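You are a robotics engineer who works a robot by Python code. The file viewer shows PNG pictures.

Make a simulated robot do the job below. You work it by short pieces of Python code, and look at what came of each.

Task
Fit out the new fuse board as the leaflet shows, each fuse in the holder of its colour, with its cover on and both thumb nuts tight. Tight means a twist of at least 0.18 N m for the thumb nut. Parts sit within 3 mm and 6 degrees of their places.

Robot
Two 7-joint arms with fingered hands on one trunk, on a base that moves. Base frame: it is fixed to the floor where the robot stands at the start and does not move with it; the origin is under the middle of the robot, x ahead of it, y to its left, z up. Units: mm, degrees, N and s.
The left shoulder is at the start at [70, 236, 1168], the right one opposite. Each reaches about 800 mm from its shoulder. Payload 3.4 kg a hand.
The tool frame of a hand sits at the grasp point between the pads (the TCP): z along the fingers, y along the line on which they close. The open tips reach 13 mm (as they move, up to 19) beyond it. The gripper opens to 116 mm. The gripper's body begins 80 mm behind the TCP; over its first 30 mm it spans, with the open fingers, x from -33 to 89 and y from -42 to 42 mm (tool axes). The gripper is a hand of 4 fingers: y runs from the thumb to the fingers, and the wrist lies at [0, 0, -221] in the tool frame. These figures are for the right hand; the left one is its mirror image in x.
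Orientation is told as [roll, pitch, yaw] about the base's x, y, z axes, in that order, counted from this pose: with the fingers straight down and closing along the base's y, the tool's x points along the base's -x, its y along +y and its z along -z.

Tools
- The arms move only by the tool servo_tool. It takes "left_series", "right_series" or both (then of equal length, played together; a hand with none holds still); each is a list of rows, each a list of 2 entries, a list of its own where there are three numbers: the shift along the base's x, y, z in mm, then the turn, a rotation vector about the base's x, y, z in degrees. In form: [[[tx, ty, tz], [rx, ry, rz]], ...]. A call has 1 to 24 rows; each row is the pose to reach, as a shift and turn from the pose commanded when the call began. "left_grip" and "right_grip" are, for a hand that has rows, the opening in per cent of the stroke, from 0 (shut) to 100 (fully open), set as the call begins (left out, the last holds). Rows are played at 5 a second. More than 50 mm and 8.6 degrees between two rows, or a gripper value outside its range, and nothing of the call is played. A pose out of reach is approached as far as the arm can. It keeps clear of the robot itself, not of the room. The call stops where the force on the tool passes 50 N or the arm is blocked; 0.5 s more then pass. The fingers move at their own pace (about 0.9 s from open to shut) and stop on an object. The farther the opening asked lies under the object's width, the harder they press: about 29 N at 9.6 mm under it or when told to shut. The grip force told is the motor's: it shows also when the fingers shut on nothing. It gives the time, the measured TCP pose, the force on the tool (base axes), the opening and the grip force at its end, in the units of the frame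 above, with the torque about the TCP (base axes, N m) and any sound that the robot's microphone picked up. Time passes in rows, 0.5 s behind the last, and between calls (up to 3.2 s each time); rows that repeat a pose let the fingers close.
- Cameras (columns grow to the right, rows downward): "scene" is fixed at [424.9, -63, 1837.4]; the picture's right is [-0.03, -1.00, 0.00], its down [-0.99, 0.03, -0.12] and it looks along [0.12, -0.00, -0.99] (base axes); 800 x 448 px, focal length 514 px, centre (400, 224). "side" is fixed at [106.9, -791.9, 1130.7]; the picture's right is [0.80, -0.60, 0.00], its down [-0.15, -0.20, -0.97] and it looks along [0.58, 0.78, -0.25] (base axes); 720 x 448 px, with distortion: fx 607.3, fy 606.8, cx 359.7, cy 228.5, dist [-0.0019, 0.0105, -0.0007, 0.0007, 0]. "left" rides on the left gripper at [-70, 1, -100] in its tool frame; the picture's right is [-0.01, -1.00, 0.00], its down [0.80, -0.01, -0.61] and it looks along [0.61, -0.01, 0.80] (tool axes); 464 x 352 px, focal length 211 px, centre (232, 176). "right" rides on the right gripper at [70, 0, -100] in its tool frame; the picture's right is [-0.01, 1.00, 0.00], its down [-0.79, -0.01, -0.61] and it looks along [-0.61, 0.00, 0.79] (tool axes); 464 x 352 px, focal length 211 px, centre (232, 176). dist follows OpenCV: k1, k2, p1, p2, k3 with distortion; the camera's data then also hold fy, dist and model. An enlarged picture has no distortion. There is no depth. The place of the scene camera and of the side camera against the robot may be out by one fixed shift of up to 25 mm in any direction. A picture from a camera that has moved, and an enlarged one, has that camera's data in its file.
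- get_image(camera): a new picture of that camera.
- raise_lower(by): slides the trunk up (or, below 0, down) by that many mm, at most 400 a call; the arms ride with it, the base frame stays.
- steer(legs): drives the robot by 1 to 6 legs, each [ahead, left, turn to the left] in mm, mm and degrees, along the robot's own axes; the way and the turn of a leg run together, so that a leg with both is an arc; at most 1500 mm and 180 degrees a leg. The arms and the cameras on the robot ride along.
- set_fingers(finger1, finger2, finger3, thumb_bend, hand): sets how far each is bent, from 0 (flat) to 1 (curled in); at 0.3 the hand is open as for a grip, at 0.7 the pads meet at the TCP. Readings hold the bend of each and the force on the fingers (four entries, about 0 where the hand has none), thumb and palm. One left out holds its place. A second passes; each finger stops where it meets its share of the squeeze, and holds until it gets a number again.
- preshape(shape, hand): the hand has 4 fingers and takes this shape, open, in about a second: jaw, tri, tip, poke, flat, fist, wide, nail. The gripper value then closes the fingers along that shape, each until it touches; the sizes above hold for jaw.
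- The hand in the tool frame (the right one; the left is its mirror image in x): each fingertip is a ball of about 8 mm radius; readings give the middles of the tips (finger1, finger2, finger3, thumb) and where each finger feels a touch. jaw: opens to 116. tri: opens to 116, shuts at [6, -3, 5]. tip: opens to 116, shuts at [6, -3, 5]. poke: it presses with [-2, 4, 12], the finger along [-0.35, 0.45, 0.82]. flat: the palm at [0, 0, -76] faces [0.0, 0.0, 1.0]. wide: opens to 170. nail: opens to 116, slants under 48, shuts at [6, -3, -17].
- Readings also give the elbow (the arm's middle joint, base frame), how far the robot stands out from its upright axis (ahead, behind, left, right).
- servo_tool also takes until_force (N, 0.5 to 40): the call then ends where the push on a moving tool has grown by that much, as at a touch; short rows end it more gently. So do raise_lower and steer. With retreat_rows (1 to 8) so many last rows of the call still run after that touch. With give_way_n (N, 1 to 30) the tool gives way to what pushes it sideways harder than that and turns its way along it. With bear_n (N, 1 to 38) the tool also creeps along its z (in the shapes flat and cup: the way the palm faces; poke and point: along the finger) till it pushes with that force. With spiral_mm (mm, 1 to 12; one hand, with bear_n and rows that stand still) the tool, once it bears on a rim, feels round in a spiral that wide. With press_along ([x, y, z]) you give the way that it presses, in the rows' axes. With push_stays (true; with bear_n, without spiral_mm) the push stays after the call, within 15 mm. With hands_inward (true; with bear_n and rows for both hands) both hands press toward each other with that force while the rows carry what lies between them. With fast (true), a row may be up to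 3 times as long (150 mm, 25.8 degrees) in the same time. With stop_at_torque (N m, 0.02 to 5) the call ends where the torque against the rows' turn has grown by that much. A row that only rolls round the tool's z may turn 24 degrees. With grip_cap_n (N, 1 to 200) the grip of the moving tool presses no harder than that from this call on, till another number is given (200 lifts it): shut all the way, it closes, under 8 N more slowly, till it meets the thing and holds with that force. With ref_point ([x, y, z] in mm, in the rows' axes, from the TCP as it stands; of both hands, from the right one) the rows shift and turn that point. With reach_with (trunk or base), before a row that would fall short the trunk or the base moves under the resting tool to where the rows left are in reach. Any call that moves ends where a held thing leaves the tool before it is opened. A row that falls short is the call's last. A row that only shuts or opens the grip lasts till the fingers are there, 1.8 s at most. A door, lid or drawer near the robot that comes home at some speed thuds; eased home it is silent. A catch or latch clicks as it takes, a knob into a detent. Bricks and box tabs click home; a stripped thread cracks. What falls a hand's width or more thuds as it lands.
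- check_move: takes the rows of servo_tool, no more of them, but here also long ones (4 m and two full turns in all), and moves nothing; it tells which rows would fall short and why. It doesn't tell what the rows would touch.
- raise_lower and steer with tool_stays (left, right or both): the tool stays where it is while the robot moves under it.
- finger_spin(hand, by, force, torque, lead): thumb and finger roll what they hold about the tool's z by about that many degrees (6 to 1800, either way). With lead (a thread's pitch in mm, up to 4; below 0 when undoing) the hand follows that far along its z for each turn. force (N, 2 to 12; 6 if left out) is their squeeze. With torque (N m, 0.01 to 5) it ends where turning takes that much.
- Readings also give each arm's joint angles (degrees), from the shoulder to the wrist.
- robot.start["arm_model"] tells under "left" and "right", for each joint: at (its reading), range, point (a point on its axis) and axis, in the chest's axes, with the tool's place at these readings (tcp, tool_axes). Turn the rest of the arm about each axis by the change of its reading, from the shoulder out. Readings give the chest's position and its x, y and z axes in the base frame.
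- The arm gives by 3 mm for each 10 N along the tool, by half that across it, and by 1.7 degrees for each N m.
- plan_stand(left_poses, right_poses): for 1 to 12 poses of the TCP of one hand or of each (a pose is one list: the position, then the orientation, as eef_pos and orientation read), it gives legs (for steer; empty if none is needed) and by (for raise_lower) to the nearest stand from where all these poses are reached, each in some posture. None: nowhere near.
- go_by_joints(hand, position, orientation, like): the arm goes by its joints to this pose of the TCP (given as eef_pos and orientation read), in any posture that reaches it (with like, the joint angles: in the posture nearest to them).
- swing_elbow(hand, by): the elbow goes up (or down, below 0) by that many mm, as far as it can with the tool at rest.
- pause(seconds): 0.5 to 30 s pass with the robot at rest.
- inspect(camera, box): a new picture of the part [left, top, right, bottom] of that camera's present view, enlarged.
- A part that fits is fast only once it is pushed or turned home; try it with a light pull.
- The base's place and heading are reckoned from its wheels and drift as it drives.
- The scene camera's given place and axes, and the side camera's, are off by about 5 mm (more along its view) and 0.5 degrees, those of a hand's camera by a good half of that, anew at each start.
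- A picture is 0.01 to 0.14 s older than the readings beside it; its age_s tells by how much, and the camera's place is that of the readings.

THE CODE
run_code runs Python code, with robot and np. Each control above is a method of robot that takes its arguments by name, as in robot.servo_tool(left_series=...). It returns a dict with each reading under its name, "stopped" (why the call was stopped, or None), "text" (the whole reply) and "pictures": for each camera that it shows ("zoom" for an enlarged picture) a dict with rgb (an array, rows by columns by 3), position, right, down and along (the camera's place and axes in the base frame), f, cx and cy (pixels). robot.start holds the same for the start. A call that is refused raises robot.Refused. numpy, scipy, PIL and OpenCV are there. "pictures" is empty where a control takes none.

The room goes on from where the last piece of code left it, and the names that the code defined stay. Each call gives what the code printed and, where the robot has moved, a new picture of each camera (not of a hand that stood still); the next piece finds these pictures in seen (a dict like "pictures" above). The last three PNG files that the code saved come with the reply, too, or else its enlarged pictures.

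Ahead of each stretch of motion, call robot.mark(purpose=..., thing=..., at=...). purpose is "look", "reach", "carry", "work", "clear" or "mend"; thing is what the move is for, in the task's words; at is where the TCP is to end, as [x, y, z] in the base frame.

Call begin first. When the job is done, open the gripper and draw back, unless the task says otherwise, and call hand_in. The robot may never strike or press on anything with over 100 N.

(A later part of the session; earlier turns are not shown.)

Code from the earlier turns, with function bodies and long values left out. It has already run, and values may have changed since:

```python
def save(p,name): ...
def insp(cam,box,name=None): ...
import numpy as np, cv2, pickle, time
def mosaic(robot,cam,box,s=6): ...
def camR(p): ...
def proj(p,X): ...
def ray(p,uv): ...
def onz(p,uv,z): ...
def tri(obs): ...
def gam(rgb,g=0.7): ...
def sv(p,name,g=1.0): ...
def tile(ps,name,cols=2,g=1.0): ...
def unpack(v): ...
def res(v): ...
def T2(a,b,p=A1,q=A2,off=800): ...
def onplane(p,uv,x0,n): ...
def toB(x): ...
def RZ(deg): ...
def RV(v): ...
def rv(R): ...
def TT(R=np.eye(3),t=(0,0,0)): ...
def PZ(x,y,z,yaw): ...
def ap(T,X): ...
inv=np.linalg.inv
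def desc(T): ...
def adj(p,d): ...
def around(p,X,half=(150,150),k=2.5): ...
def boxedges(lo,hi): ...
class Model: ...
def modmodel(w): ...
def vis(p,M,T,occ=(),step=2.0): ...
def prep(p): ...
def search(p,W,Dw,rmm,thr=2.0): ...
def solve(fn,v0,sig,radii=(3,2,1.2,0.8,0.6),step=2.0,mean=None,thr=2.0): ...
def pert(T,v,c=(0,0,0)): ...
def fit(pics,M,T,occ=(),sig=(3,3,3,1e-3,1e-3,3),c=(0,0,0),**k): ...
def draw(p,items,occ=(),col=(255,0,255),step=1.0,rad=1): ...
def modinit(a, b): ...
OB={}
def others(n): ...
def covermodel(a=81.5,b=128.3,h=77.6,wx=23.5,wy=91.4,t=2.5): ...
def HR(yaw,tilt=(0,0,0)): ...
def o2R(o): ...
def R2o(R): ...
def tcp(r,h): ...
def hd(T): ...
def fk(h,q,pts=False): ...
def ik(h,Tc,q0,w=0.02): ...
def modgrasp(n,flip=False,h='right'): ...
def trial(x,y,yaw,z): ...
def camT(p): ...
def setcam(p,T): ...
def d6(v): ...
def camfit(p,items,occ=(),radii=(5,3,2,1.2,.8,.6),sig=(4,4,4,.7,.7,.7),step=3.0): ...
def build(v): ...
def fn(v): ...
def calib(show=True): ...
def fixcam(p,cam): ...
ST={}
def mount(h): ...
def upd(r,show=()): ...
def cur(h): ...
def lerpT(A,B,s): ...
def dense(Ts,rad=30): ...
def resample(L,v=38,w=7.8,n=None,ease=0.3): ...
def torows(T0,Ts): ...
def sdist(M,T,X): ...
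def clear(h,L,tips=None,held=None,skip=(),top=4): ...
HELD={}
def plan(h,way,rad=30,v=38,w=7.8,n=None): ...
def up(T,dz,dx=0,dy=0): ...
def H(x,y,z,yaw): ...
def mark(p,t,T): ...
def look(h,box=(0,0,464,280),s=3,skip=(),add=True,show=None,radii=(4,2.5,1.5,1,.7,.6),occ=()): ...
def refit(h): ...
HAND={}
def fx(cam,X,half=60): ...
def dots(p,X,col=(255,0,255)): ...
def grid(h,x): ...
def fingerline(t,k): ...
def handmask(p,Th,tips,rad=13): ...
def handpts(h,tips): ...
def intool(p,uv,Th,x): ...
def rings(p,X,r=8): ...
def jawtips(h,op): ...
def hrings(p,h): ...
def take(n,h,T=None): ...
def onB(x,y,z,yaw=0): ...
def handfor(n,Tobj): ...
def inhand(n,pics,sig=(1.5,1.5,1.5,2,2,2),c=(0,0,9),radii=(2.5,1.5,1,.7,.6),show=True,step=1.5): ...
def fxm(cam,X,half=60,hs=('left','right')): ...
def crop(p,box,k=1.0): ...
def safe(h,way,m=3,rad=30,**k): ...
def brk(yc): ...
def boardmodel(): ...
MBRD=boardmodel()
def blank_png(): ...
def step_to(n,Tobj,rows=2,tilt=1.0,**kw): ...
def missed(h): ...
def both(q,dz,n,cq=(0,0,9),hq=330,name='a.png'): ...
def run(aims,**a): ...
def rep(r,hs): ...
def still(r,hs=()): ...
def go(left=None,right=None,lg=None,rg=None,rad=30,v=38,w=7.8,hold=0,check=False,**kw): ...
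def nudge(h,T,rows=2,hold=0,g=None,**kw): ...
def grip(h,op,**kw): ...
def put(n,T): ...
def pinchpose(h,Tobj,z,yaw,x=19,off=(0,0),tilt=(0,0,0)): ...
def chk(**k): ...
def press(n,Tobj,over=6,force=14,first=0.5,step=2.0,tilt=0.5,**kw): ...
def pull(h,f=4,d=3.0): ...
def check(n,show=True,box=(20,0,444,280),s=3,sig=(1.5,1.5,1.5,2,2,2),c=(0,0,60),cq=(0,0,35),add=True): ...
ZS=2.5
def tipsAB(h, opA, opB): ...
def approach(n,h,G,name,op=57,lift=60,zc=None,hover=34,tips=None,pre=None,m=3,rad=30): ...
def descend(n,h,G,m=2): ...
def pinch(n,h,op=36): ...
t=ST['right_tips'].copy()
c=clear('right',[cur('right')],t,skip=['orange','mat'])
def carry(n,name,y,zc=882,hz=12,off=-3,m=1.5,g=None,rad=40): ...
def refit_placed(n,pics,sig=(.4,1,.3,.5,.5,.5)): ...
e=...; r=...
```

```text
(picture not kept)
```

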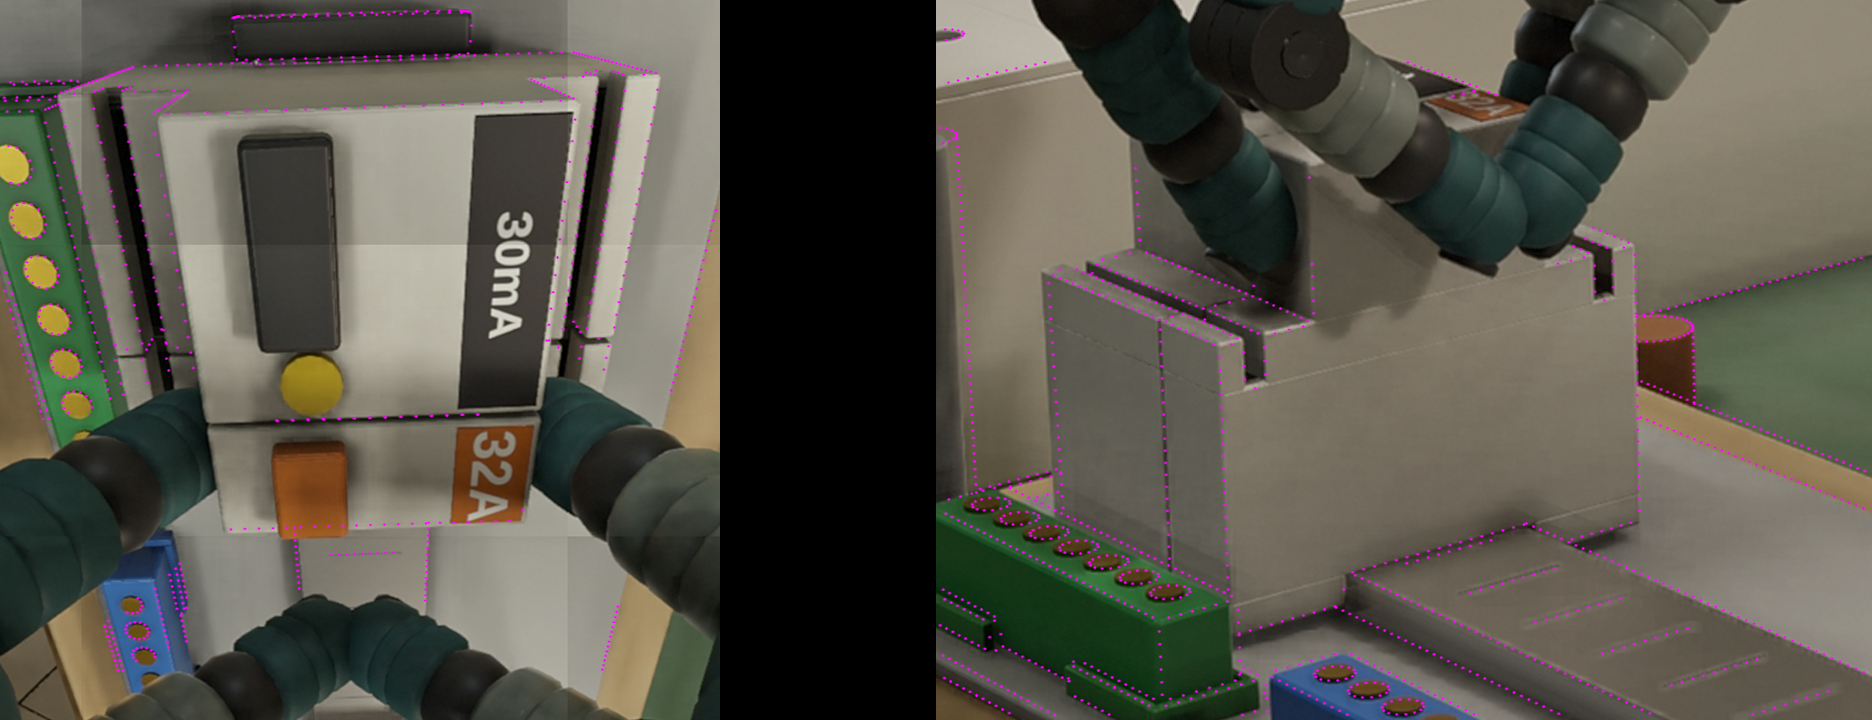

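```python
def finish(n,name,y,op=57,d=4.5):
    h=HAND[n]; T0=cur(h); F0=ST['r'][h+'_force'][2]; dz=max(0,F0)*0.45
    r=run({h:up(T0,1)},**{h+'_series':torows(T0,[up(T0,dz+d*.5*.6),up(T0,dz+d*.6),up(T0,dz+d*.6)])}); ST[h+'_fit']=up(T0,1)
    Fz=r.get(h+'_mean force',r[h+'_force'])[2]; print('pull',Fz); assert Fz<-2.5,'did not hold'
    put(n,onB(0,y,ZS,0)); mark('clear',name,up(cur(h),40))
    if op is not None: return grip(h,op)
r=finish('orange','orange breaker (32A)',45.1)
G=pinchpose('right',OB['blue1'][1],64,desc(OB['blue1'][1])[5]+270,x=19)
r=approach('blue1','right',G,'blue breaker (20A)',m=1)
a=fxm('scene',ap(OB['board'][1],[0,20,40]),66); b=fxm('side',ap(OB['board'][1],[0,30,40]),66)
for n in('main','orange'): refit_placed(n,[a,b],sig=(1,1,.5,1,1,1))
tile([draw(a,others('')),draw(b,others(''))],'a.png',g=.8)
```

```text
right t 85.9 W [562.95  13.87 853.     1.78  -0.67 -85.37] rd [561.59  13.25 852.92] F [-2.0, 0.6, -6.7] M [-0.1, -0.05, -0.01] open 31.9 ff [30.2, 0.0, 0.0, 0.0, 31.3, 0.0] q [82.0, 25.0, -90.0, 114.0, -100.0, 91.0, -91.0]
pull -6.7
right t 88.0 W [562.95  13.87 853.     1.78  -0.67 -85.37] rd [561.19  13.05 852.72] F [-0.17, 0.09, -0.72] M [0.01, 0.0, -0.01] open 56.8 ff [0.1, 0.0, 0.0, 0.0, 0.0, 0.0] q [82.0, 25.0, -90.0, 114.0, -100.0, 91.0, -91.0]
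clear [(3.4, 'orange', 'f1', 0.0), (6.4, 'main', 'f1', 0.0), (19.4, 'blue1', 'f4', 1.0), (36.8, 'board', 'f2', 0.49)]
every row is in reach
right t 92.1 W [ 719.59 -157.49  860.8     0.      0.    163.09] rd [ 721.34 -156.9   860.94] F [0.5, 0.5, -0.2] M [-0.01, 0.02, 0.01] open 57.0 ff [0.0, 0.1, 0.0, 0.0, 0.1, 0.1] q [80.0, 45.0, -82.0, 92.0, -97.0, 91.0, -22.0]
look right fit-pred [-0.73  1.11 -0.97] [ 0.09  0.11 -0.03] sd [0.1  0.12 0.06 0.03 0.02 0.02] (1231, 1750)
  miss [ 0.39 -0.26  0.32] [0.35 0.6  0.32]
main on board [-1.49 71.88  2.93 -0.11 -0.11  0.93] [(296, 430, 0.1), (267, 294, 0.14)]
orange on board [-1.2  45.4   2.81  0.34 -0.08  0.26] [(219, 404, 0.12), (328, 365, 0.18)]
at 92 s; pictures: scene, right, side, a.png
```

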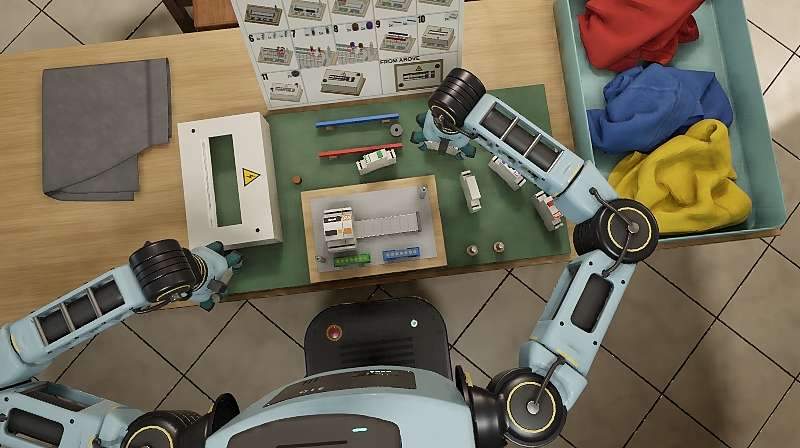

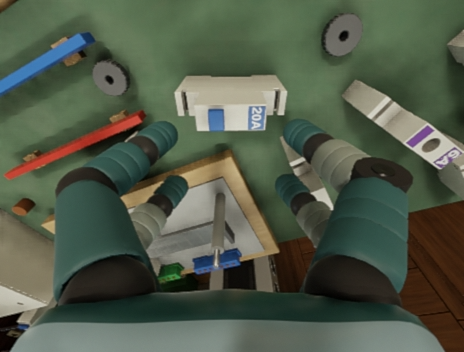

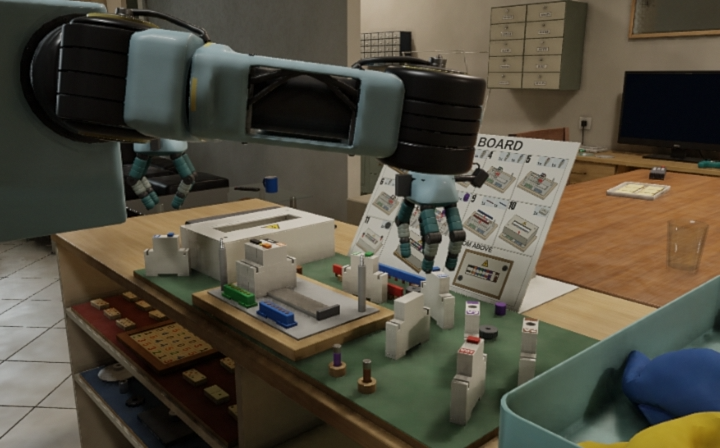

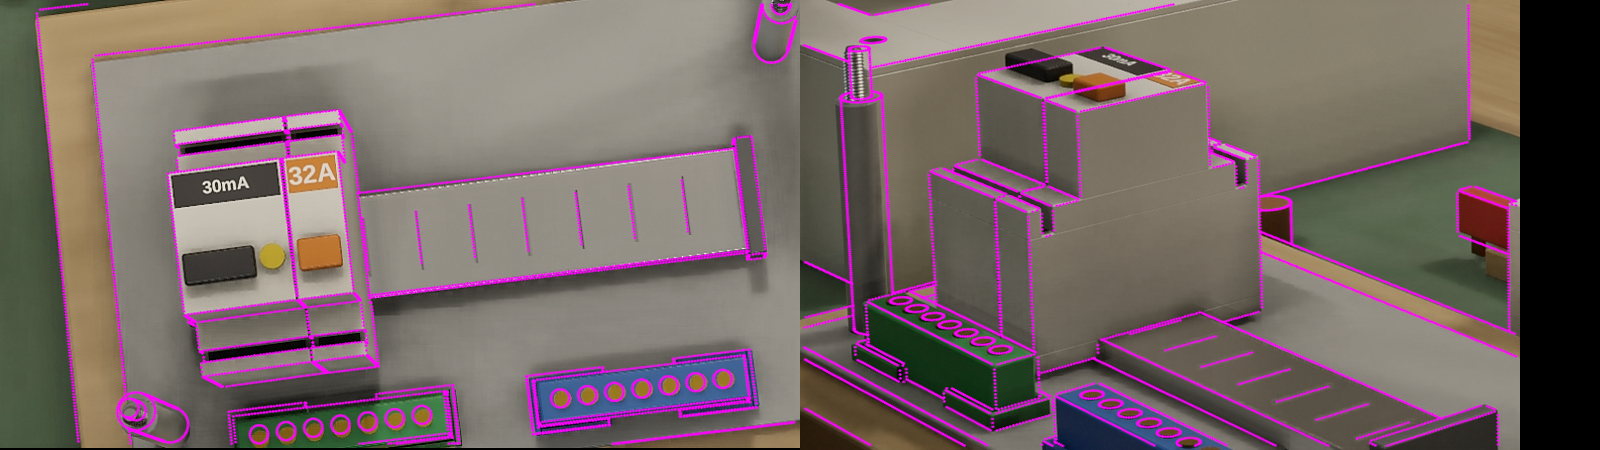

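```python
ONB={'gblk':PZ(-60.1,50.1,0.2,90),'bblk':PZ(-60.1,-50.1,0.2,90),'main':PZ(0,72,2.6,0),'orange':PZ(0,45,2.6,0)}
def setboard(T):
    OB['board'][1]=T
    for n,L in ONB.items(): OB[n][1]=T@L
def reboard(pics=None,sig=(1.5,1.5,.5),only=False,radii=(2.5,1.5,1,.7,.6),apply=True):
    T0=OB['board'][1]
    if pics is None: pics=[fxm('scene',ap(T0,[0,y,10]),66) for y in(65,-65)]+[fxm('side',ap(T0,[0,y,20]),66) for y in(65,-65)]
    for p in pics: prep(p)
    rest=[tuple(v) for k,v in OB.items() if k!='board' and k not in ONB and k not in HELD]+[(OB[k][0],cur(HAND[k])@HELD[k]) for k in HELD]
    def fn(v):
        T=pert(T0,[v[0],v[1],0,0,0,v[2]]); it=[(MBRD,T)]+[(OB[n][0],T@L) for n,L in ONB.items()]
        return [(p,M,T_,[x for j,x in enumerate(it) if j!=i]+rest) for p in pics for i,(M,T_) in enumerate(it) if not(only and i)]
    v,sd,info=solve(fn,np.zeros(3),sig,radii=radii,step=2.5)
    print('board shift',v,sd,sum(i[0] for i in info),sum(i[1] for i in info))
    if apply: setboard(pert(T0,[v[0],v[1],0,0,0,v[2]]))
    return pics
TB0=OB['board'][1].copy()
pics=reboard(only=True)
for n in('main','orange','gblk','bblk'): refit_placed(n,pics,sig=(1,1,.5,1,1,1))
setboard(OB['board'][1]); blank_png()
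```

```text
board shift [-0.82 -0.26  0.72] [0.02 0.03 0.02] 2360 3169
main on board [ 0.22 72.17  2.94  0.01 -0.07  0.36] [(290, 434, 0.1), (105, 186, 0.14), (272, 298, 0.13), (27, 28, 0.12)]
orange on board [ 0.14 45.52  2.89  0.28 -0.03 -0.44] [(219, 406, 0.12), (216, 406, 0.11), (335, 369, 0.17), (188, 202, 0.16)]
gblk on board [-60.    50.41  -0.01  -0.46   0.04  89.84] [(264, 319, 0.1), (92, 108, 0.07), (209, 272, 0.15), (16, 26, 0.1)]
bblk on board [-60.26 -49.97   0.16   0.18   0.1   89.25] [(145, 185, 0.14), (217, 302, 0.17), (188, 245, 0.18), (202, 272, 0.19)]
at 92 s; pictures: z.png
```

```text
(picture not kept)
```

```python
q=look('right')
tp=descend('blue1','right',G)
assert abs(tp[0,1]+tp[3,1])/2<2
q,dz=pinch('blue1','right',0)
r=carry('blue1','blue breaker (20A)',27,hz=11,off=-2.5)
e=check('blue1')
```

```text
look right fit-pred [-0.66  1.34 -0.87] [0.09 0.09 0.01] sd [0.1  0.12 0.06 0.02 0.02 0.02] (1363, 1754)
clear [(6.1, 'blue1', 'f1', 1.0), (19.2, 'blank', 'f2', 1.0), (46.7, 'green', 'f3', 1.0), (51.2, 'board', 'f3', 1.0)]
right t 93.3 W [ 719.59 -157.49  826.8     0.      0.    163.09] rd [ 718.35 -159.13  828.45] F [-0.4, -1.0, 0.1] M [-0.03, -0.04, -0.01] open 57.0 ff [0.0, 0.0, 0.0, 0.0, 0.0, 0.0] q [77.0, 45.0, -84.0, 92.0, -100.0, 87.0, -21.0]
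look right fit-pred [-2.13 -1.15 -0.17] [0.01 0.02 0.05] sd [0.11 0.15 0.08 0.04 0.03 0.02] (874, 1158)
  miss [-1.83 -0.94  1.74] [-0.22 -0.35 -0.14]
[[ 39.08  -1.53  64.64]
 [ 37.29 -38.83  65.98]
 [-34.51 -39.35  65.94]
 [-35.62  -2.05  65.9 ]]
right t 94.8 W [ 717.77 -158.42  828.54    0.11    0.4   162.94] rd [ 718.55 -158.93  828.65] F [-0.16, 0.06, 0.02] M [0.01, 0.01, -0.03] open 37.0 ff [0.0, 0.0, 0.0, 0.0, 0.3, 0.0] q [77.0, 45.0, -84.0, 92.0, -100.0, 87.0, -21.0]
[[18.5, 29.3, 4.6], [-18.6, 19.6, 5.9], [-19.0, -18.6, 4.8], [18.0, -31.3, 5.0]] None
look right fit-pred [-2.13 -1.09 -0.44] [0.04 0.09 0.08] sd [0.12 0.17 0.08 0.05 0.03 0.02] (785, 1035)
inhand blue1 moved [-0.05 -0.43  0.06] [0.1  0.16 0.25] sd [0.07 0.11 0.1  0.17 0.11 0.13] [(240, 244, 0.15), (185, 208, 0.15)] 
  on board [ 154.35 -165.96  -23.19   -0.19    0.05 -112.4 ]
held [ 19.78  -0.83  70.48 179.43  -0.11  89.65]
clear [(3.0, 'orange', 'held', 1.0), (4.0, 'board', 'held', 1.0), (13.1, 'gblk', 'held', 1.0), (21.0, 'main', 'held', 1.0)]
every row is in reach
right t 99.5 W [567.55  -9.58 862.63   0.1    0.57 -84.6 ] rd [566.72  -9.83 863.73] F [0.2, -0.5, 0.8] M [-0.01, 0.04, 0.01] open 0.1 ff [0.0, 0.0, 0.0, 0.1, 0.1, 0.1] q [80.0, 30.0, -86.0, 116.0, -99.0, 92.0, -95.0]
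[[19.0, 4.7, 4.0], [-19.2, 4.8, 5.0], [-18.7, -4.3, 5.7], [17.8, -4.5, 3.4]]
look right fit-pred [-1.71  0.74  1.3 ] [0.12 0.1  0.13] sd [0.13 0.13 0.08 0.04 0.03 0.03] (681, 820)
  miss [-1.29 -0.8   0.89] [-0.17  0.11  0.13]
inhand blue1 moved [-1.02  0.89  0.34] [0.33 0.3  1.17] sd [0.17 0.36 0.16 0.65 0.25 0.39] [(21, 163, 0.23), (109, 266, 0.16)] 
  on board [-2.77 25.   12.17  0.21  0.39  1.3 ]
at 100 s; pictures: scene, right, side, a.png
```

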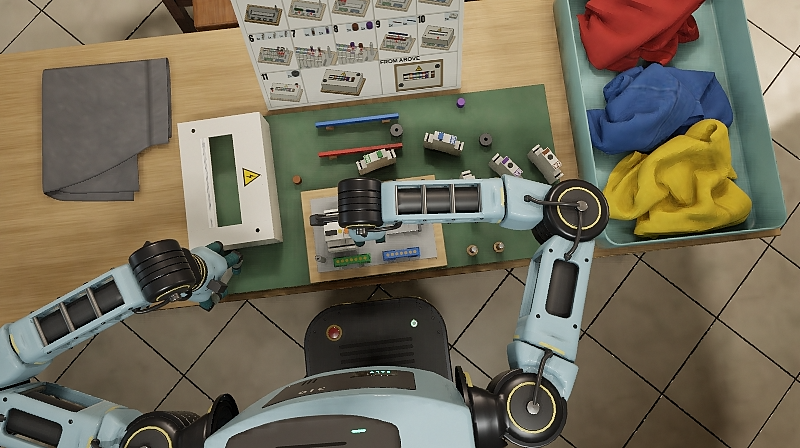

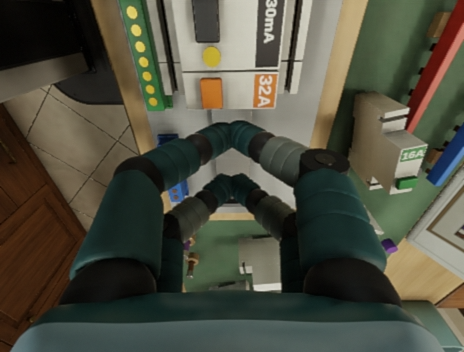

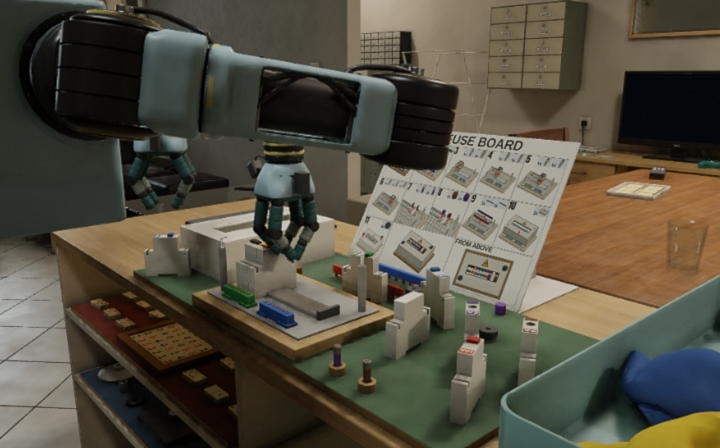

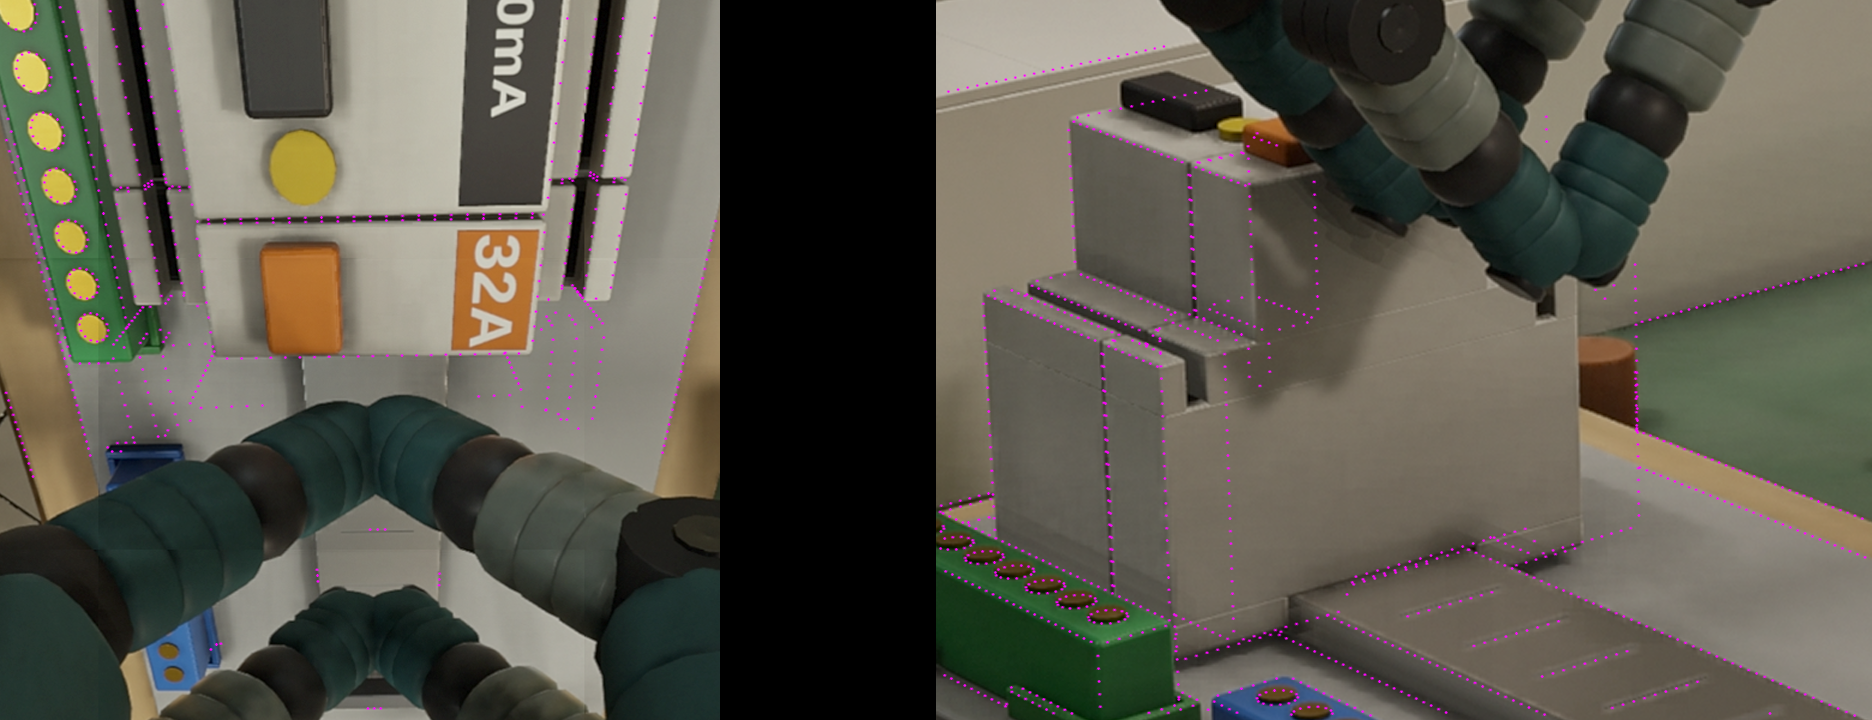

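```python
HELD.pop('blue1'); HAND.pop('blue1'); OB['blue1'][1]=PZ(737.7,-163.3,758.1,-107.2)
def remeasure(n,extra=(),sig=(2,2,.1,.001,.001,2),radii=(3,2,1.2,.8,.6),cams=('scene','side')):
    X=ap(OB[n][1],[0,0,20]); pics=[fxm(c,X,66) for c in cams]+list(extra)
    T,sd,info=fit(pics,OB[n][0],OB[n][1],[v for k,v in OB.items() if k!=n and k not in HELD],sig=sig,radii=radii,step=1.5); print(n,desc(T),desc(T)-desc(OB[n][1]),info); OB[n][1]=T; return pics
pics=remeasure('blue1')
G=pinchpose('right',OB['blue1'][1],63,desc(OB['blue1'][1])[5]+270,x=19)
T0=cur('right'); way=[up(T0,45,0,-6),up(G,82),up(G,34)]
safe('right',way,tips=jawtips('right',30),skip=['mat']); chk(right=way)
mark('mend','blue breaker (20A)',G)
r=go(right=way,rg=57); q=look('right'); missed('right')
tp=descend('blue1','right',G); blank_png()
```

```text
blue1 [ 737.59 -163.7   758.13   -0.      0.   -106.79] [-0.11 -0.4   0.03 -0.    0.    0.41] [(357, 364, 0.1), (298, 328, 0.17)]
clear [(5.8, 'orange', 'f4', 0.0), (14.5, 'blue1', 'f4', 1.0), (23.8, 'main', 'f4', 0.0), (28.5, 'board', 'f2', 0.48)]
every row is in reach
!! reading differs from aim [ 3.25  2.51 -0.29]
right t 103.7 W [ 722.75 -156.25  857.94   -0.14    0.15  163.19] rd [ 722.64 -155.7   859.54] F [0.1, -0.5, -0.5] M [0.02, 0.0, 0.0] open 56.3 ff [0.0, 0.0, 0.1, 0.1, 0.1, 0.0] q [80.0, 45.0, -82.0, 92.0, -97.0, 90.0, -22.0]
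look right fit-pred [-1.91  0.41  0.29] [0.04 0.05 0.05] sd [0.1  0.12 0.06 0.03 0.02 0.02] (1285, 1660)
  miss [ 1.44  2.37 -1.6 ] [ 0.13 -0.13  0.02]
clear [(5.4, 'blue1', 'f4', 1.0), (17.4, 'blank', 'f2', 1.0), (46.6, 'green', 'f3', 1.0), (50.1, 'board', 'f3', 1.0)]
right t 105.6 W [ 719.39 -158.21  825.83    0.      0.    163.21] rd [ 721.15 -159.72  826.25] F [0.1, -0.2, -0.5] M [-0.04, 0.01, -0.01] open 56.3 ff [0.1, 0.0, 0.0, 0.0, 0.0, 0.0] q [77.0, 45.0, -84.0, 91.0, -99.0, 87.0, -22.0]
look right fit-pred [-1.18  0.58  0.73] [ 0.11 -0.11 -0.08] sd [0.12 0.15 0.08 0.04 0.03 0.02] (836, 1096)
  miss [ 0.2  -1.84  0.46] [ 0.12 -0.09  0.01]
[[ 37.79   0.93  63.79]
 [ 37.49 -37.37  62.95]
 [-34.6  -37.68  63.83]
 [-34.21   0.82  63.96]]
at 106 s; pictures: scene, right, side, z.png
```

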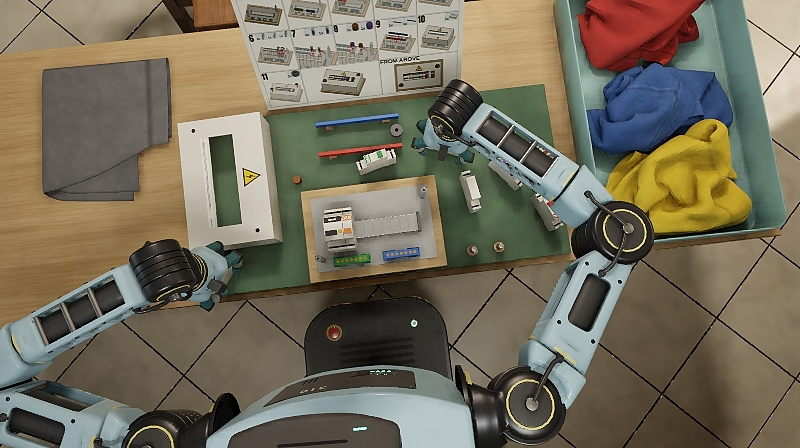

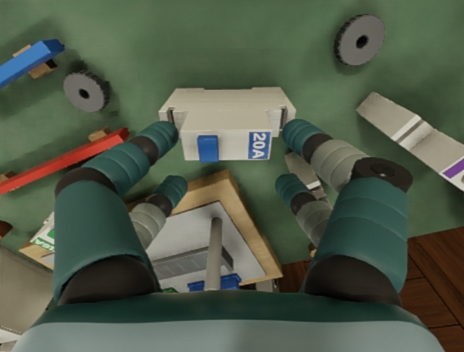

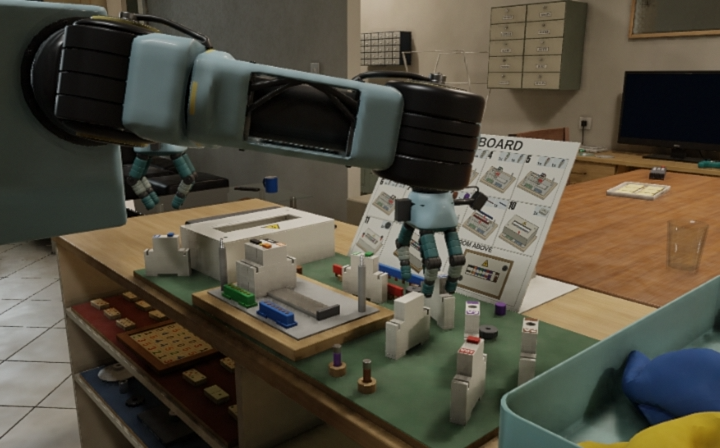

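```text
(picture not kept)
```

```python
def squeeze(h,op=0,fmin=20,rows=6,**kw):
    r=run({h:cur(h)},**{h+'_series':[[[0,0,0],[0,0,0]]]*rows,h+'_grip':float(op/1.16)},**kw)
    for k in range(4):
        if sorted(r[h+'_finger forces'])[-2]>fmin: break
        r=still(robot.pause(seconds=0.6),[h])
    print(r[h+'_fingertips'],r.get(h+'_touch'))
    assert sorted(r[h+'_finger forces'])[-2]>fmin,'no squeeze'
    return r
def pinch(n,h,op=0,fmin=20,rows=6,c=(0,0,60),**kw):
    r=squeeze(h,op,fmin,rows,**kw)
    q=look(h,skip=[n],add=False); take(n,h); dz=fxm('side',ap(OB[n][1],[0,0,c[2]*.66]))
    T=inhand(n,[q,dz],c=c,sig=(1.5,1.5,1,1.5,1.5,1.5),radii=(3.5,2.5,1.5,1,.7,.6)); print('held',desc(HELD[n])); return q,dz
q,dz=pinch('blue1','right')
r=carry('blue1','blue breaker (20A)',27,hz=11,off=-2.5)
e=check('blue1')
```

```text
right t 108.1 W [ 719.59 -160.05  826.29   -0.14    0.05  163.22] rd [ 721.05 -159.52  826.55] F [0.04, -0.14, 0.05] M [0.01, 0.02, -0.01] open 28.7 ff [0.1, 0.0, 0.0, 0.0, 0.0, 0.0] q [77.0, 45.0, -84.0, 91.0, -99.0, 87.0, -22.0]
right t 108.8 W [ 719.59 -160.05  826.29   -0.14    0.05  163.22] rd [ 721.05 -159.52  826.35] F [-0.02, 0.03, -0.29] M [-0.03, 0.01, 0.0] open 25.7 ff [28.3, 0.0, 0.1, 0.0, 28.1, 0.0] q [77.0, 45.0, -84.0, 91.0, -99.0, 87.0, -22.0]
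[[19.5, 27.4, 3.8], [-18.9, 4.4, 4.0], [-18.4, -4.5, 3.6], [19.8, -26.2, 2.8]] [[18.9, 22.6, 3.8], None, None, [19.2, -22.2, 3.0]]
look right fit-pred [-1.24  0.48  0.39] [ 0.16  0.03 -0.08] sd [0.13 0.18 0.08 0.05 0.03 0.02] (682, 857)
inhand blue1 moved [-0.37 -1.62  0.48] [ 0.66  0.06 -0.01] sd [0.08 0.12 0.1  0.16 0.12 0.13] [(203, 216, 0.12), (200, 224, 0.14)] 
  on board [ 153.83 -167.21  -22.73   -0.25    0.61 -112.54]
held [ 18.42  -0.47  67.42 179.87  -0.51  90.02]
clear [(3.0, 'orange', 'held', 1.0), (4.0, 'board', 'held', 1.0), (13.1, 'gblk', 'held', 1.0), (20.8, 'main', 'f4', 1.0)]
every row is in reach
right t 113.5 W [566.65  -7.76 859.72   0.51   0.13 -84.24] rd [567.02  -5.93 860.93] F [0.2, -0.4, -1.0] M [0.0, -0.03, 0.01] open 25.1 ff [28.4, 0.0, 0.1, 0.0, 28.4, 0.0] q [79.0, 30.0, -86.0, 116.0, -100.0, 93.0, -95.0]
[[19.5, 27.4, 3.8], [-18.9, 4.4, 4.0], [-18.4, -4.5, 3.6], [19.8, -26.2, 2.8]]
look right fit-pred [-1.7  -0.39  0.91] [0.   0.01 0.07] sd [0.12 0.12 0.08 0.03 0.03 0.03] (730, 906)
  miss [-0.46  1.    1.01] [ 0.16 -0.1   0.18]
inhand blue1 moved [-0.04  0.02 -0.33] [-0.04  0.43 -0.08] sd [0.11 0.08 0.09 0.25 0.14 0.17] [(91, 109, 0.09), (240, 252, 0.16)] 
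  on board [-0.78 25.75 11.73  0.15  0.32  0.1 ]
at 114 s; pictures: scene, right, side, a.png
```

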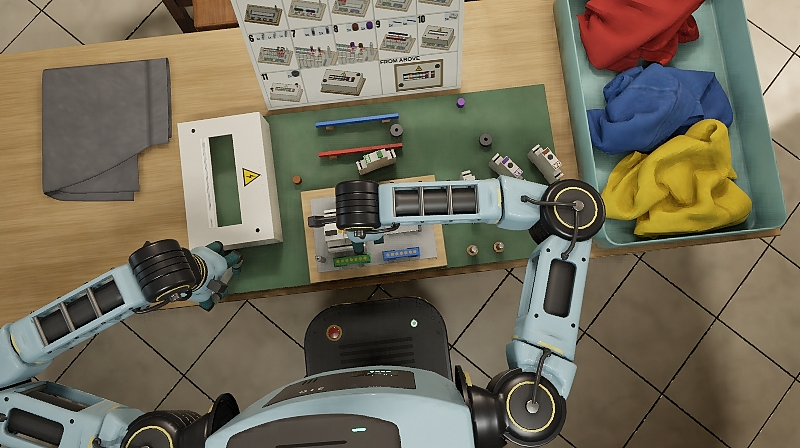

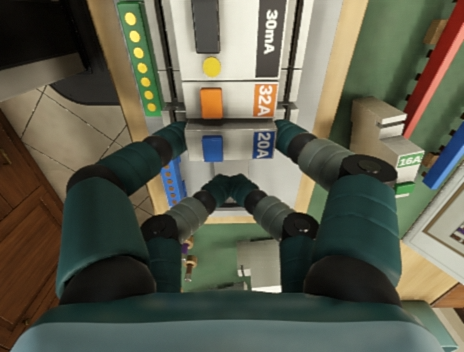

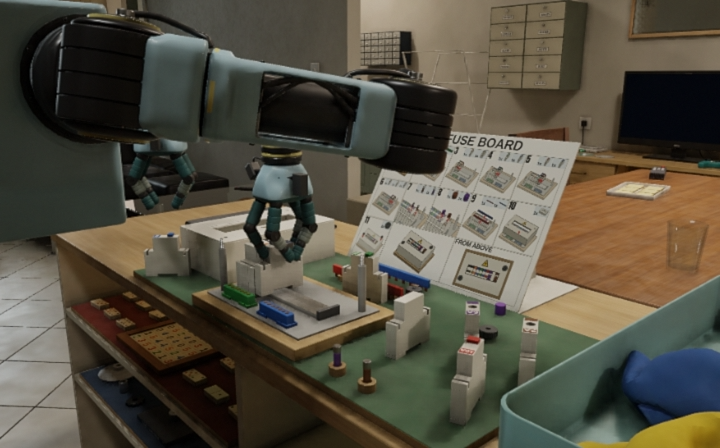

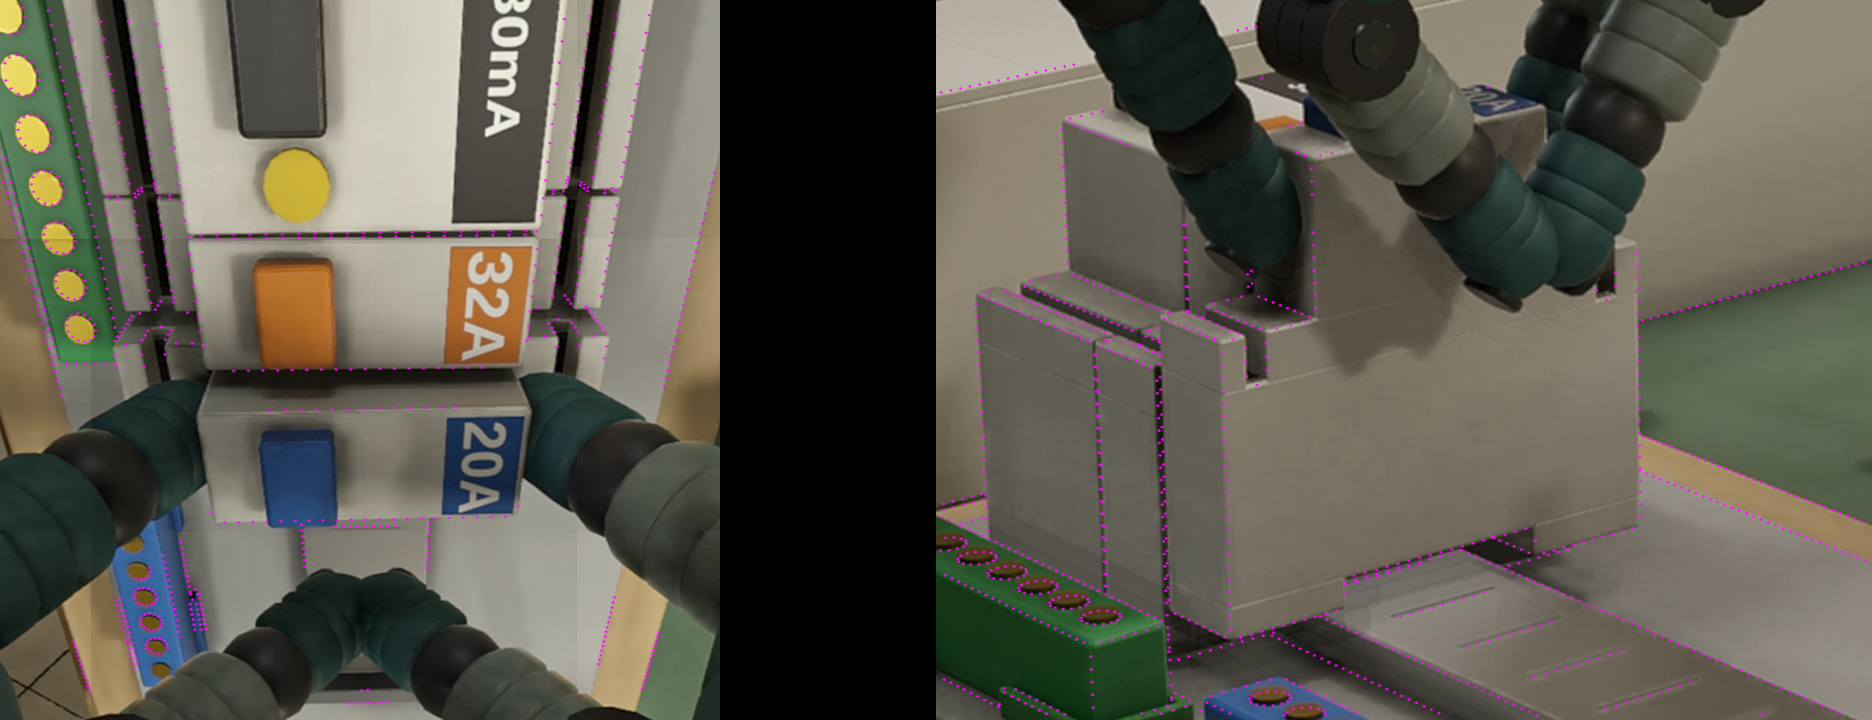

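```python
def seat(n,name,y,e,force=15,gain=0.75,yb=-0.15):
    mark('work',name,handfor(n,onB(0,y,ZS,0)))
    r=press(n,onB(e[0]*(1-gain),y+yb+(e[1]-y-yb)*(1-gain),ZS,0),over=8,force=force,step=2.5,tilt=0.0)
    ok='snap' in r['text']; e=check(n,add=False,show=not ok); return ok,e
ok,e=seat('blue1','blue breaker (20A)',27,e); print(ok)
```

```text
right t 115.9 W [568.67  -4.86 852.01   0.73   0.46 -84.18] rd [566.82  -4.94 851.93] F [-1.0, 0.9, 2.1] M [0.04, -0.02, 0.01] open 25.7 ff [28.9, 0.0, 0.0, 0.0, 29.3, 0.0] q [78.0, 30.0, -86.0, 116.0, -101.0, 92.0, -95.0]
   >> heard: snap | stopped in row 8 (right hand): the force on the tool changed by as much as was asked; the commanded pose now lies on the row's line, as far along as the tool got
look right fit-pred [-2.11 -0.37 -0.62] [ 0.07 -0.02  0.14] sd [0.12 0.12 0.08 0.03 0.03 0.03] (697, 832)
  miss [-0.1   0.65 -0.1 ] [ 0.26 -0.1   0.13]
inhand blue1 moved [-0.24  0.42  0.64] [-0.78 -0.51  0.04] sd [0.12 0.1  0.1  0.27 0.16 0.19] [(62, 76, 0.11), (225, 239, 0.17)] 
  on board [ 0.13 27.1   3.11 -0.43 -0.23  0.17]
True
at 116 s; pictures: scene, right, side, z.png
```

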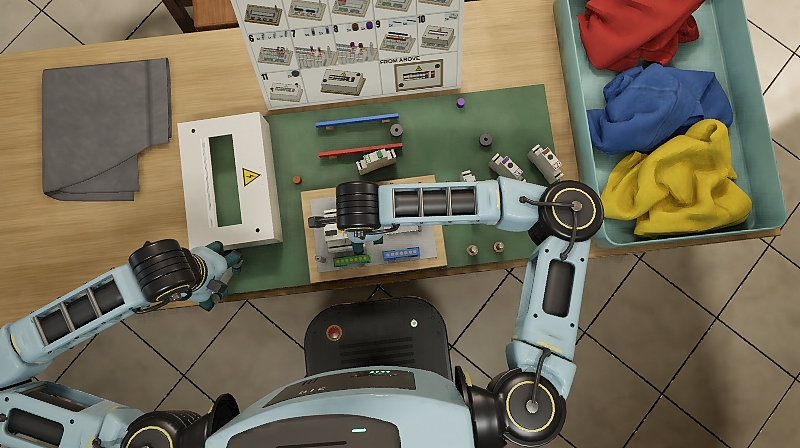

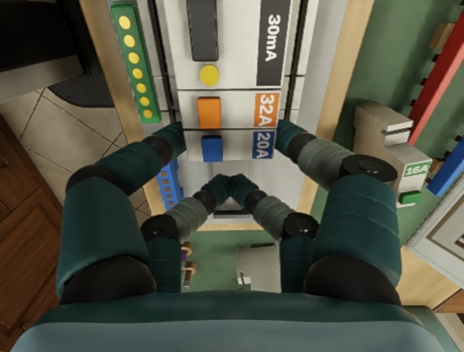

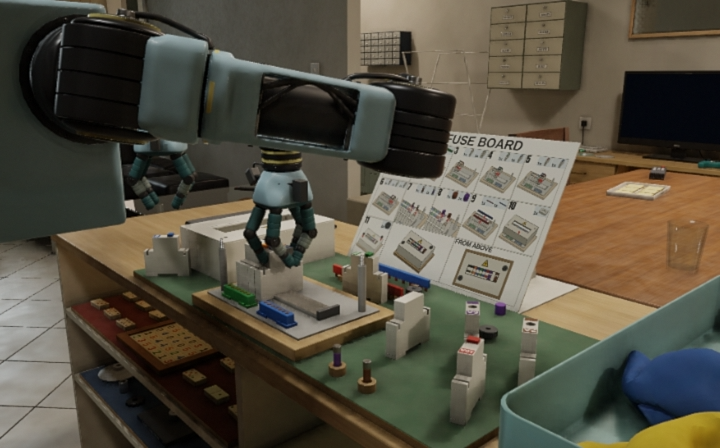

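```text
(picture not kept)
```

```python
ZS=2.7
for n in('main','orange'): ONB[n][2,3]=ZS
r=finish('blue1','blue breaker (20A)',27); ONB['blue1']=PZ(0,27,ZS,0)
G=pinchpose('right',OB['green'][1],63,desc(OB['green'][1])[5]+90,x=-19)
r=approach('green','right',G,'green breaker (16A)',m=1,lift=45)
pics=reboard([fxm('side',ap(OB['board'][1],[0,y,20]),66) for y in(65,-65)]+[fxm('scene',ap(OB['board'][1],[-30,y,10]),66) for y in(65,-65)])
q=look('right')
tp=descend('green','right',G); blank_png()
```

```text
right t 116.6 W [566.56  -5.23 852.39   0.75   0.53 -84.03] rd [566.62  -4.94 852.33] F [-0.4, 0.9, -5.8] M [-0.1, -0.04, 0.02] open 25.7 ff [28.3, 0.0, 0.0, 0.0, 28.3, 0.1] q [79.0, 29.0, -86.0, 116.0, -101.0, 92.0, -95.0]
pull -5.8
right t 119.3 W [566.56  -5.23 852.39   0.75   0.53 -84.03] rd [566.42  -5.14 852.63] F [0.21, 0.13, -0.62] M [-0.01, 0.01, 0.0] open 56.6 ff [0.1, 0.1, 0.0, 0.1, 0.0, 0.1] q [78.0, 29.0, -86.0, 116.0, -101.0, 92.0, -95.0]
clear [(6.0, 'blue1', 'f4', 0.18), (8.5, 'orange', 'f1', 0.0), (18.5, 'green', 'f3', 1.0), (22.1, 'main', 'f1', 0.0)]
every row is in reach
!! reading differs from aim [-0.32  0.33  4.68]
right t 122.5 W [ 723.35  -20.    864.16    0.25   -0.52 -162.03] rd [722.04 -17.9  864.56] F [0.3, 0.3, 0.8] M [-0.01, 0.0, 0.04] open 56.6 ff [0.0, 0.0, 0.0, 0.1, 0.0, 0.0] q [81.0, 21.0, -82.0, 78.0, -99.0, 93.0, -47.0]
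look right fit-pred [-1.4   1.04 -0.07] [ 0.13 -0.1   0.02] sd [0.1  0.12 0.05 0.02 0.02 0.01] (1317, 1654)
  miss [-0.4  -0.72  4.2 ] [-0.27  0.32 -0.26]
board shift [ 0.06  0.14 -0.06] [0.02 0.02 0.01] 4909 6420
look right fit-pred [-1.38  1.12 -0.09] [ 0.12 -0.1   0.01] sd [0.1  0.12 0.05 0.02 0.02 0.01] (1308, 1655)
clear [(4.8, 'green', 'f3', 0.58), (31.2, 'rbar', 'f4', 1.0), (44.3, 'nutL', 'f1', 1.0), (46.1, 'board', 'f3', 1.0)]
!! reading differs from aim [ 2.99 -0.19 -2.82]
right t 123.8 W [ 725.63  -19.78  822.51   -0.09    0.09 -161.91] rd [725.34 -18.42 823.06] F [-0.9, -0.2, -0.2] M [-0.03, -0.01, -0.02] open 56.6 ff [0.1, 0.1, 0.1, 0.0, 0.1, 0.0] q [77.0, 20.0, -84.0, 76.0, -102.0, 88.0, -48.0]
look right fit-pred [-0.97  1.15 -0.31] [ 0.06 -0.06 -0.07] sd [0.12 0.17 0.07 0.04 0.02 0.02] (658, 876)
  miss [ 2.31 -0.39 -3.69] [ 0.17 -0.12 -0.24]
[[-38.07 -40.43  58.19]
 [-37.31  -1.93  59.28]
 [ 34.29  -1.83  59.03]
 [ 35.43 -39.74  59.45]]
at 124 s; pictures: scene, right, side, z.png
```

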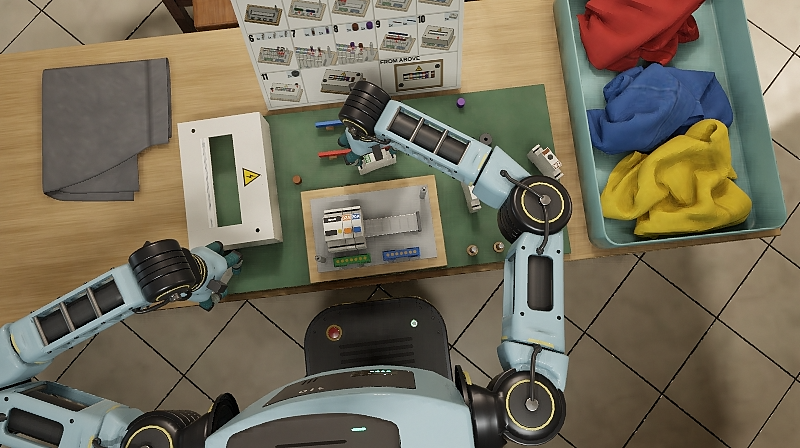

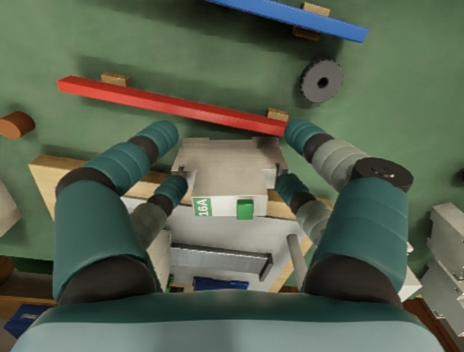

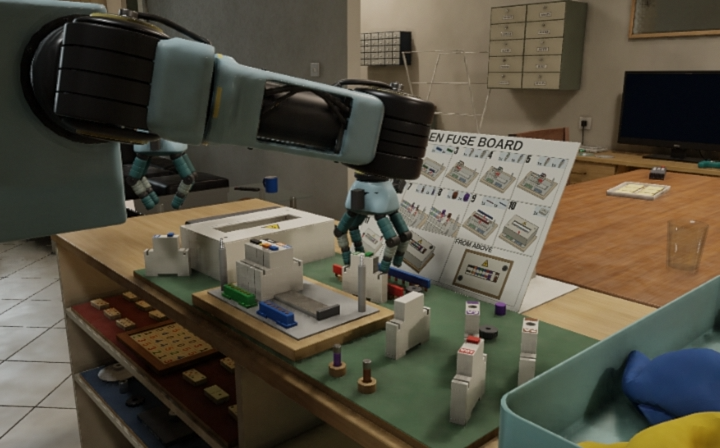

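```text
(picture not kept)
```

```python
def squeeze(h,op=0,fmin=20,rows=8,to=None,gain=.7,**kw):
    T0=cur(h); T1=T0 if to is None else lerpT(T0,to,gain)
    r=run({h:T1},**{h+'_series':torows(T0,[T1]*rows),h+'_grip':float(op/1.16)},**kw)
    for k in range(5):
        if sorted(r[h+'_finger forces'])[-2]>fmin: break
        r=still(robot.pause(seconds=0.6),[h])
    print(r[h+'_fingertips'],r.get(h+'_touch'))
    assert sorted(r[h+'_finger forces'])[-2]>fmin,'no squeeze'
    return r
def descend(n,h,G,m=2,gain=.6):
    err=cur(h)[:3,3]-ST['aim'][:3,3]; G2=TT(t=err*(1-gain))@G
    way=[up(G2,(cur(h)[2,3]-G2[2,3])*0.55),G2]; safe(h,way,m=m,skip=['mat'])
    r=go(**{h:way},v=18); q=look(h); ST['aim']=G; missed(h)
    tp=ap(inv(OB[n][1])@cur(h),ST[h+'_tips']); print(tp); return tp
q,dz=pinch('green','right',to=G,rows=11)
r=carry('green','green breaker (16A)',9,hz=11,off=-2.5)
e=check('green')
```

```text
right t 126.5 W [ 723.04  -18.35  824.78   -0.04    0.05 -161.81] rd [724.44 -17.42 826.56] F [-0.08, 0.24, -0.32] M [0.0, -0.03, 0.03] open 11.2 ff [0.1, 22.0, 22.1, 0.0, 0.0, 0.1] q [77.0, 20.0, -84.0, 77.0, -102.0, 88.0, -48.0]
[[19.0, 6.3, 4.1], [-18.9, 25.8, 3.3], [-19.5, -26.1, 4.6], [19.1, -3.2, 3.0]] [None, [-19.2, 22.7, 4.2], [-19.0, -22.1, 4.5], None]
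look right fit-pred [-1.91  1.61  0.03] [ 0.14  0.05 -0.05] sd [0.16 0.2  0.07 0.05 0.03 0.02] (626, 898)
inhand green moved [ 0.36 -0.27  0.29] [ 0.52 -0.5  -0.04] sd [0.1  0.15 0.09 0.19 0.29 0.2 ] [(40, 49, 0.05), (250, 282, 0.09)] 
  on board [136.05 -23.99 -22.86  -0.64  -0.34 102.53]
held [-19.23  -0.04  65.97 179.49   0.22 -89.68]
clear [(3.0, 'blue1', 'held', 1.0), (4.0, 'board', 'held', 1.0), (10.0, 'rbar', 'held', 0.04), (13.1, 'gblk', 'held', 1.0)]
every row is in reach
right t 137.2 W [569.07 -26.72 858.14   0.22  -0.51  96.  ] rd [567.75 -27.43 859.14] F [-0.8, 0.6, -0.4] M [0.01, 0.0, 0.01] open 11.3 ff [0.0, 25.8, 25.8, 0.0, 0.1, 0.1] q [79.0, 34.0, -86.0, 118.0, -99.0, 92.0, 83.0]
[[19.0, 6.3, 4.1], [-18.9, 25.8, 3.3], [-18.5, -27.3, 3.9], [19.1, -3.2, 3.0]]
look right fit-pred [-1.02  1.52 -0.85] [ 0.11 -0.19  0.04] sd [0.12 0.15 0.09 0.04 0.03 0.02] (709, 891)
  miss [-2.31 -0.34  0.59] [ 0.03 -0.21 -0.18]
inhand green moved [-0.19 -0.24  0.31] [0.41 0.16 0.05] sd [0.24 0.31 0.18 0.28 0.14 0.19] [(42, 51, 0.12), (224, 243, 0.11)] 
  on board [-2.37  6.63 11.9   0.44 -0.09 -0.14]
at 141 s; pictures: scene, right, side, a.png
```

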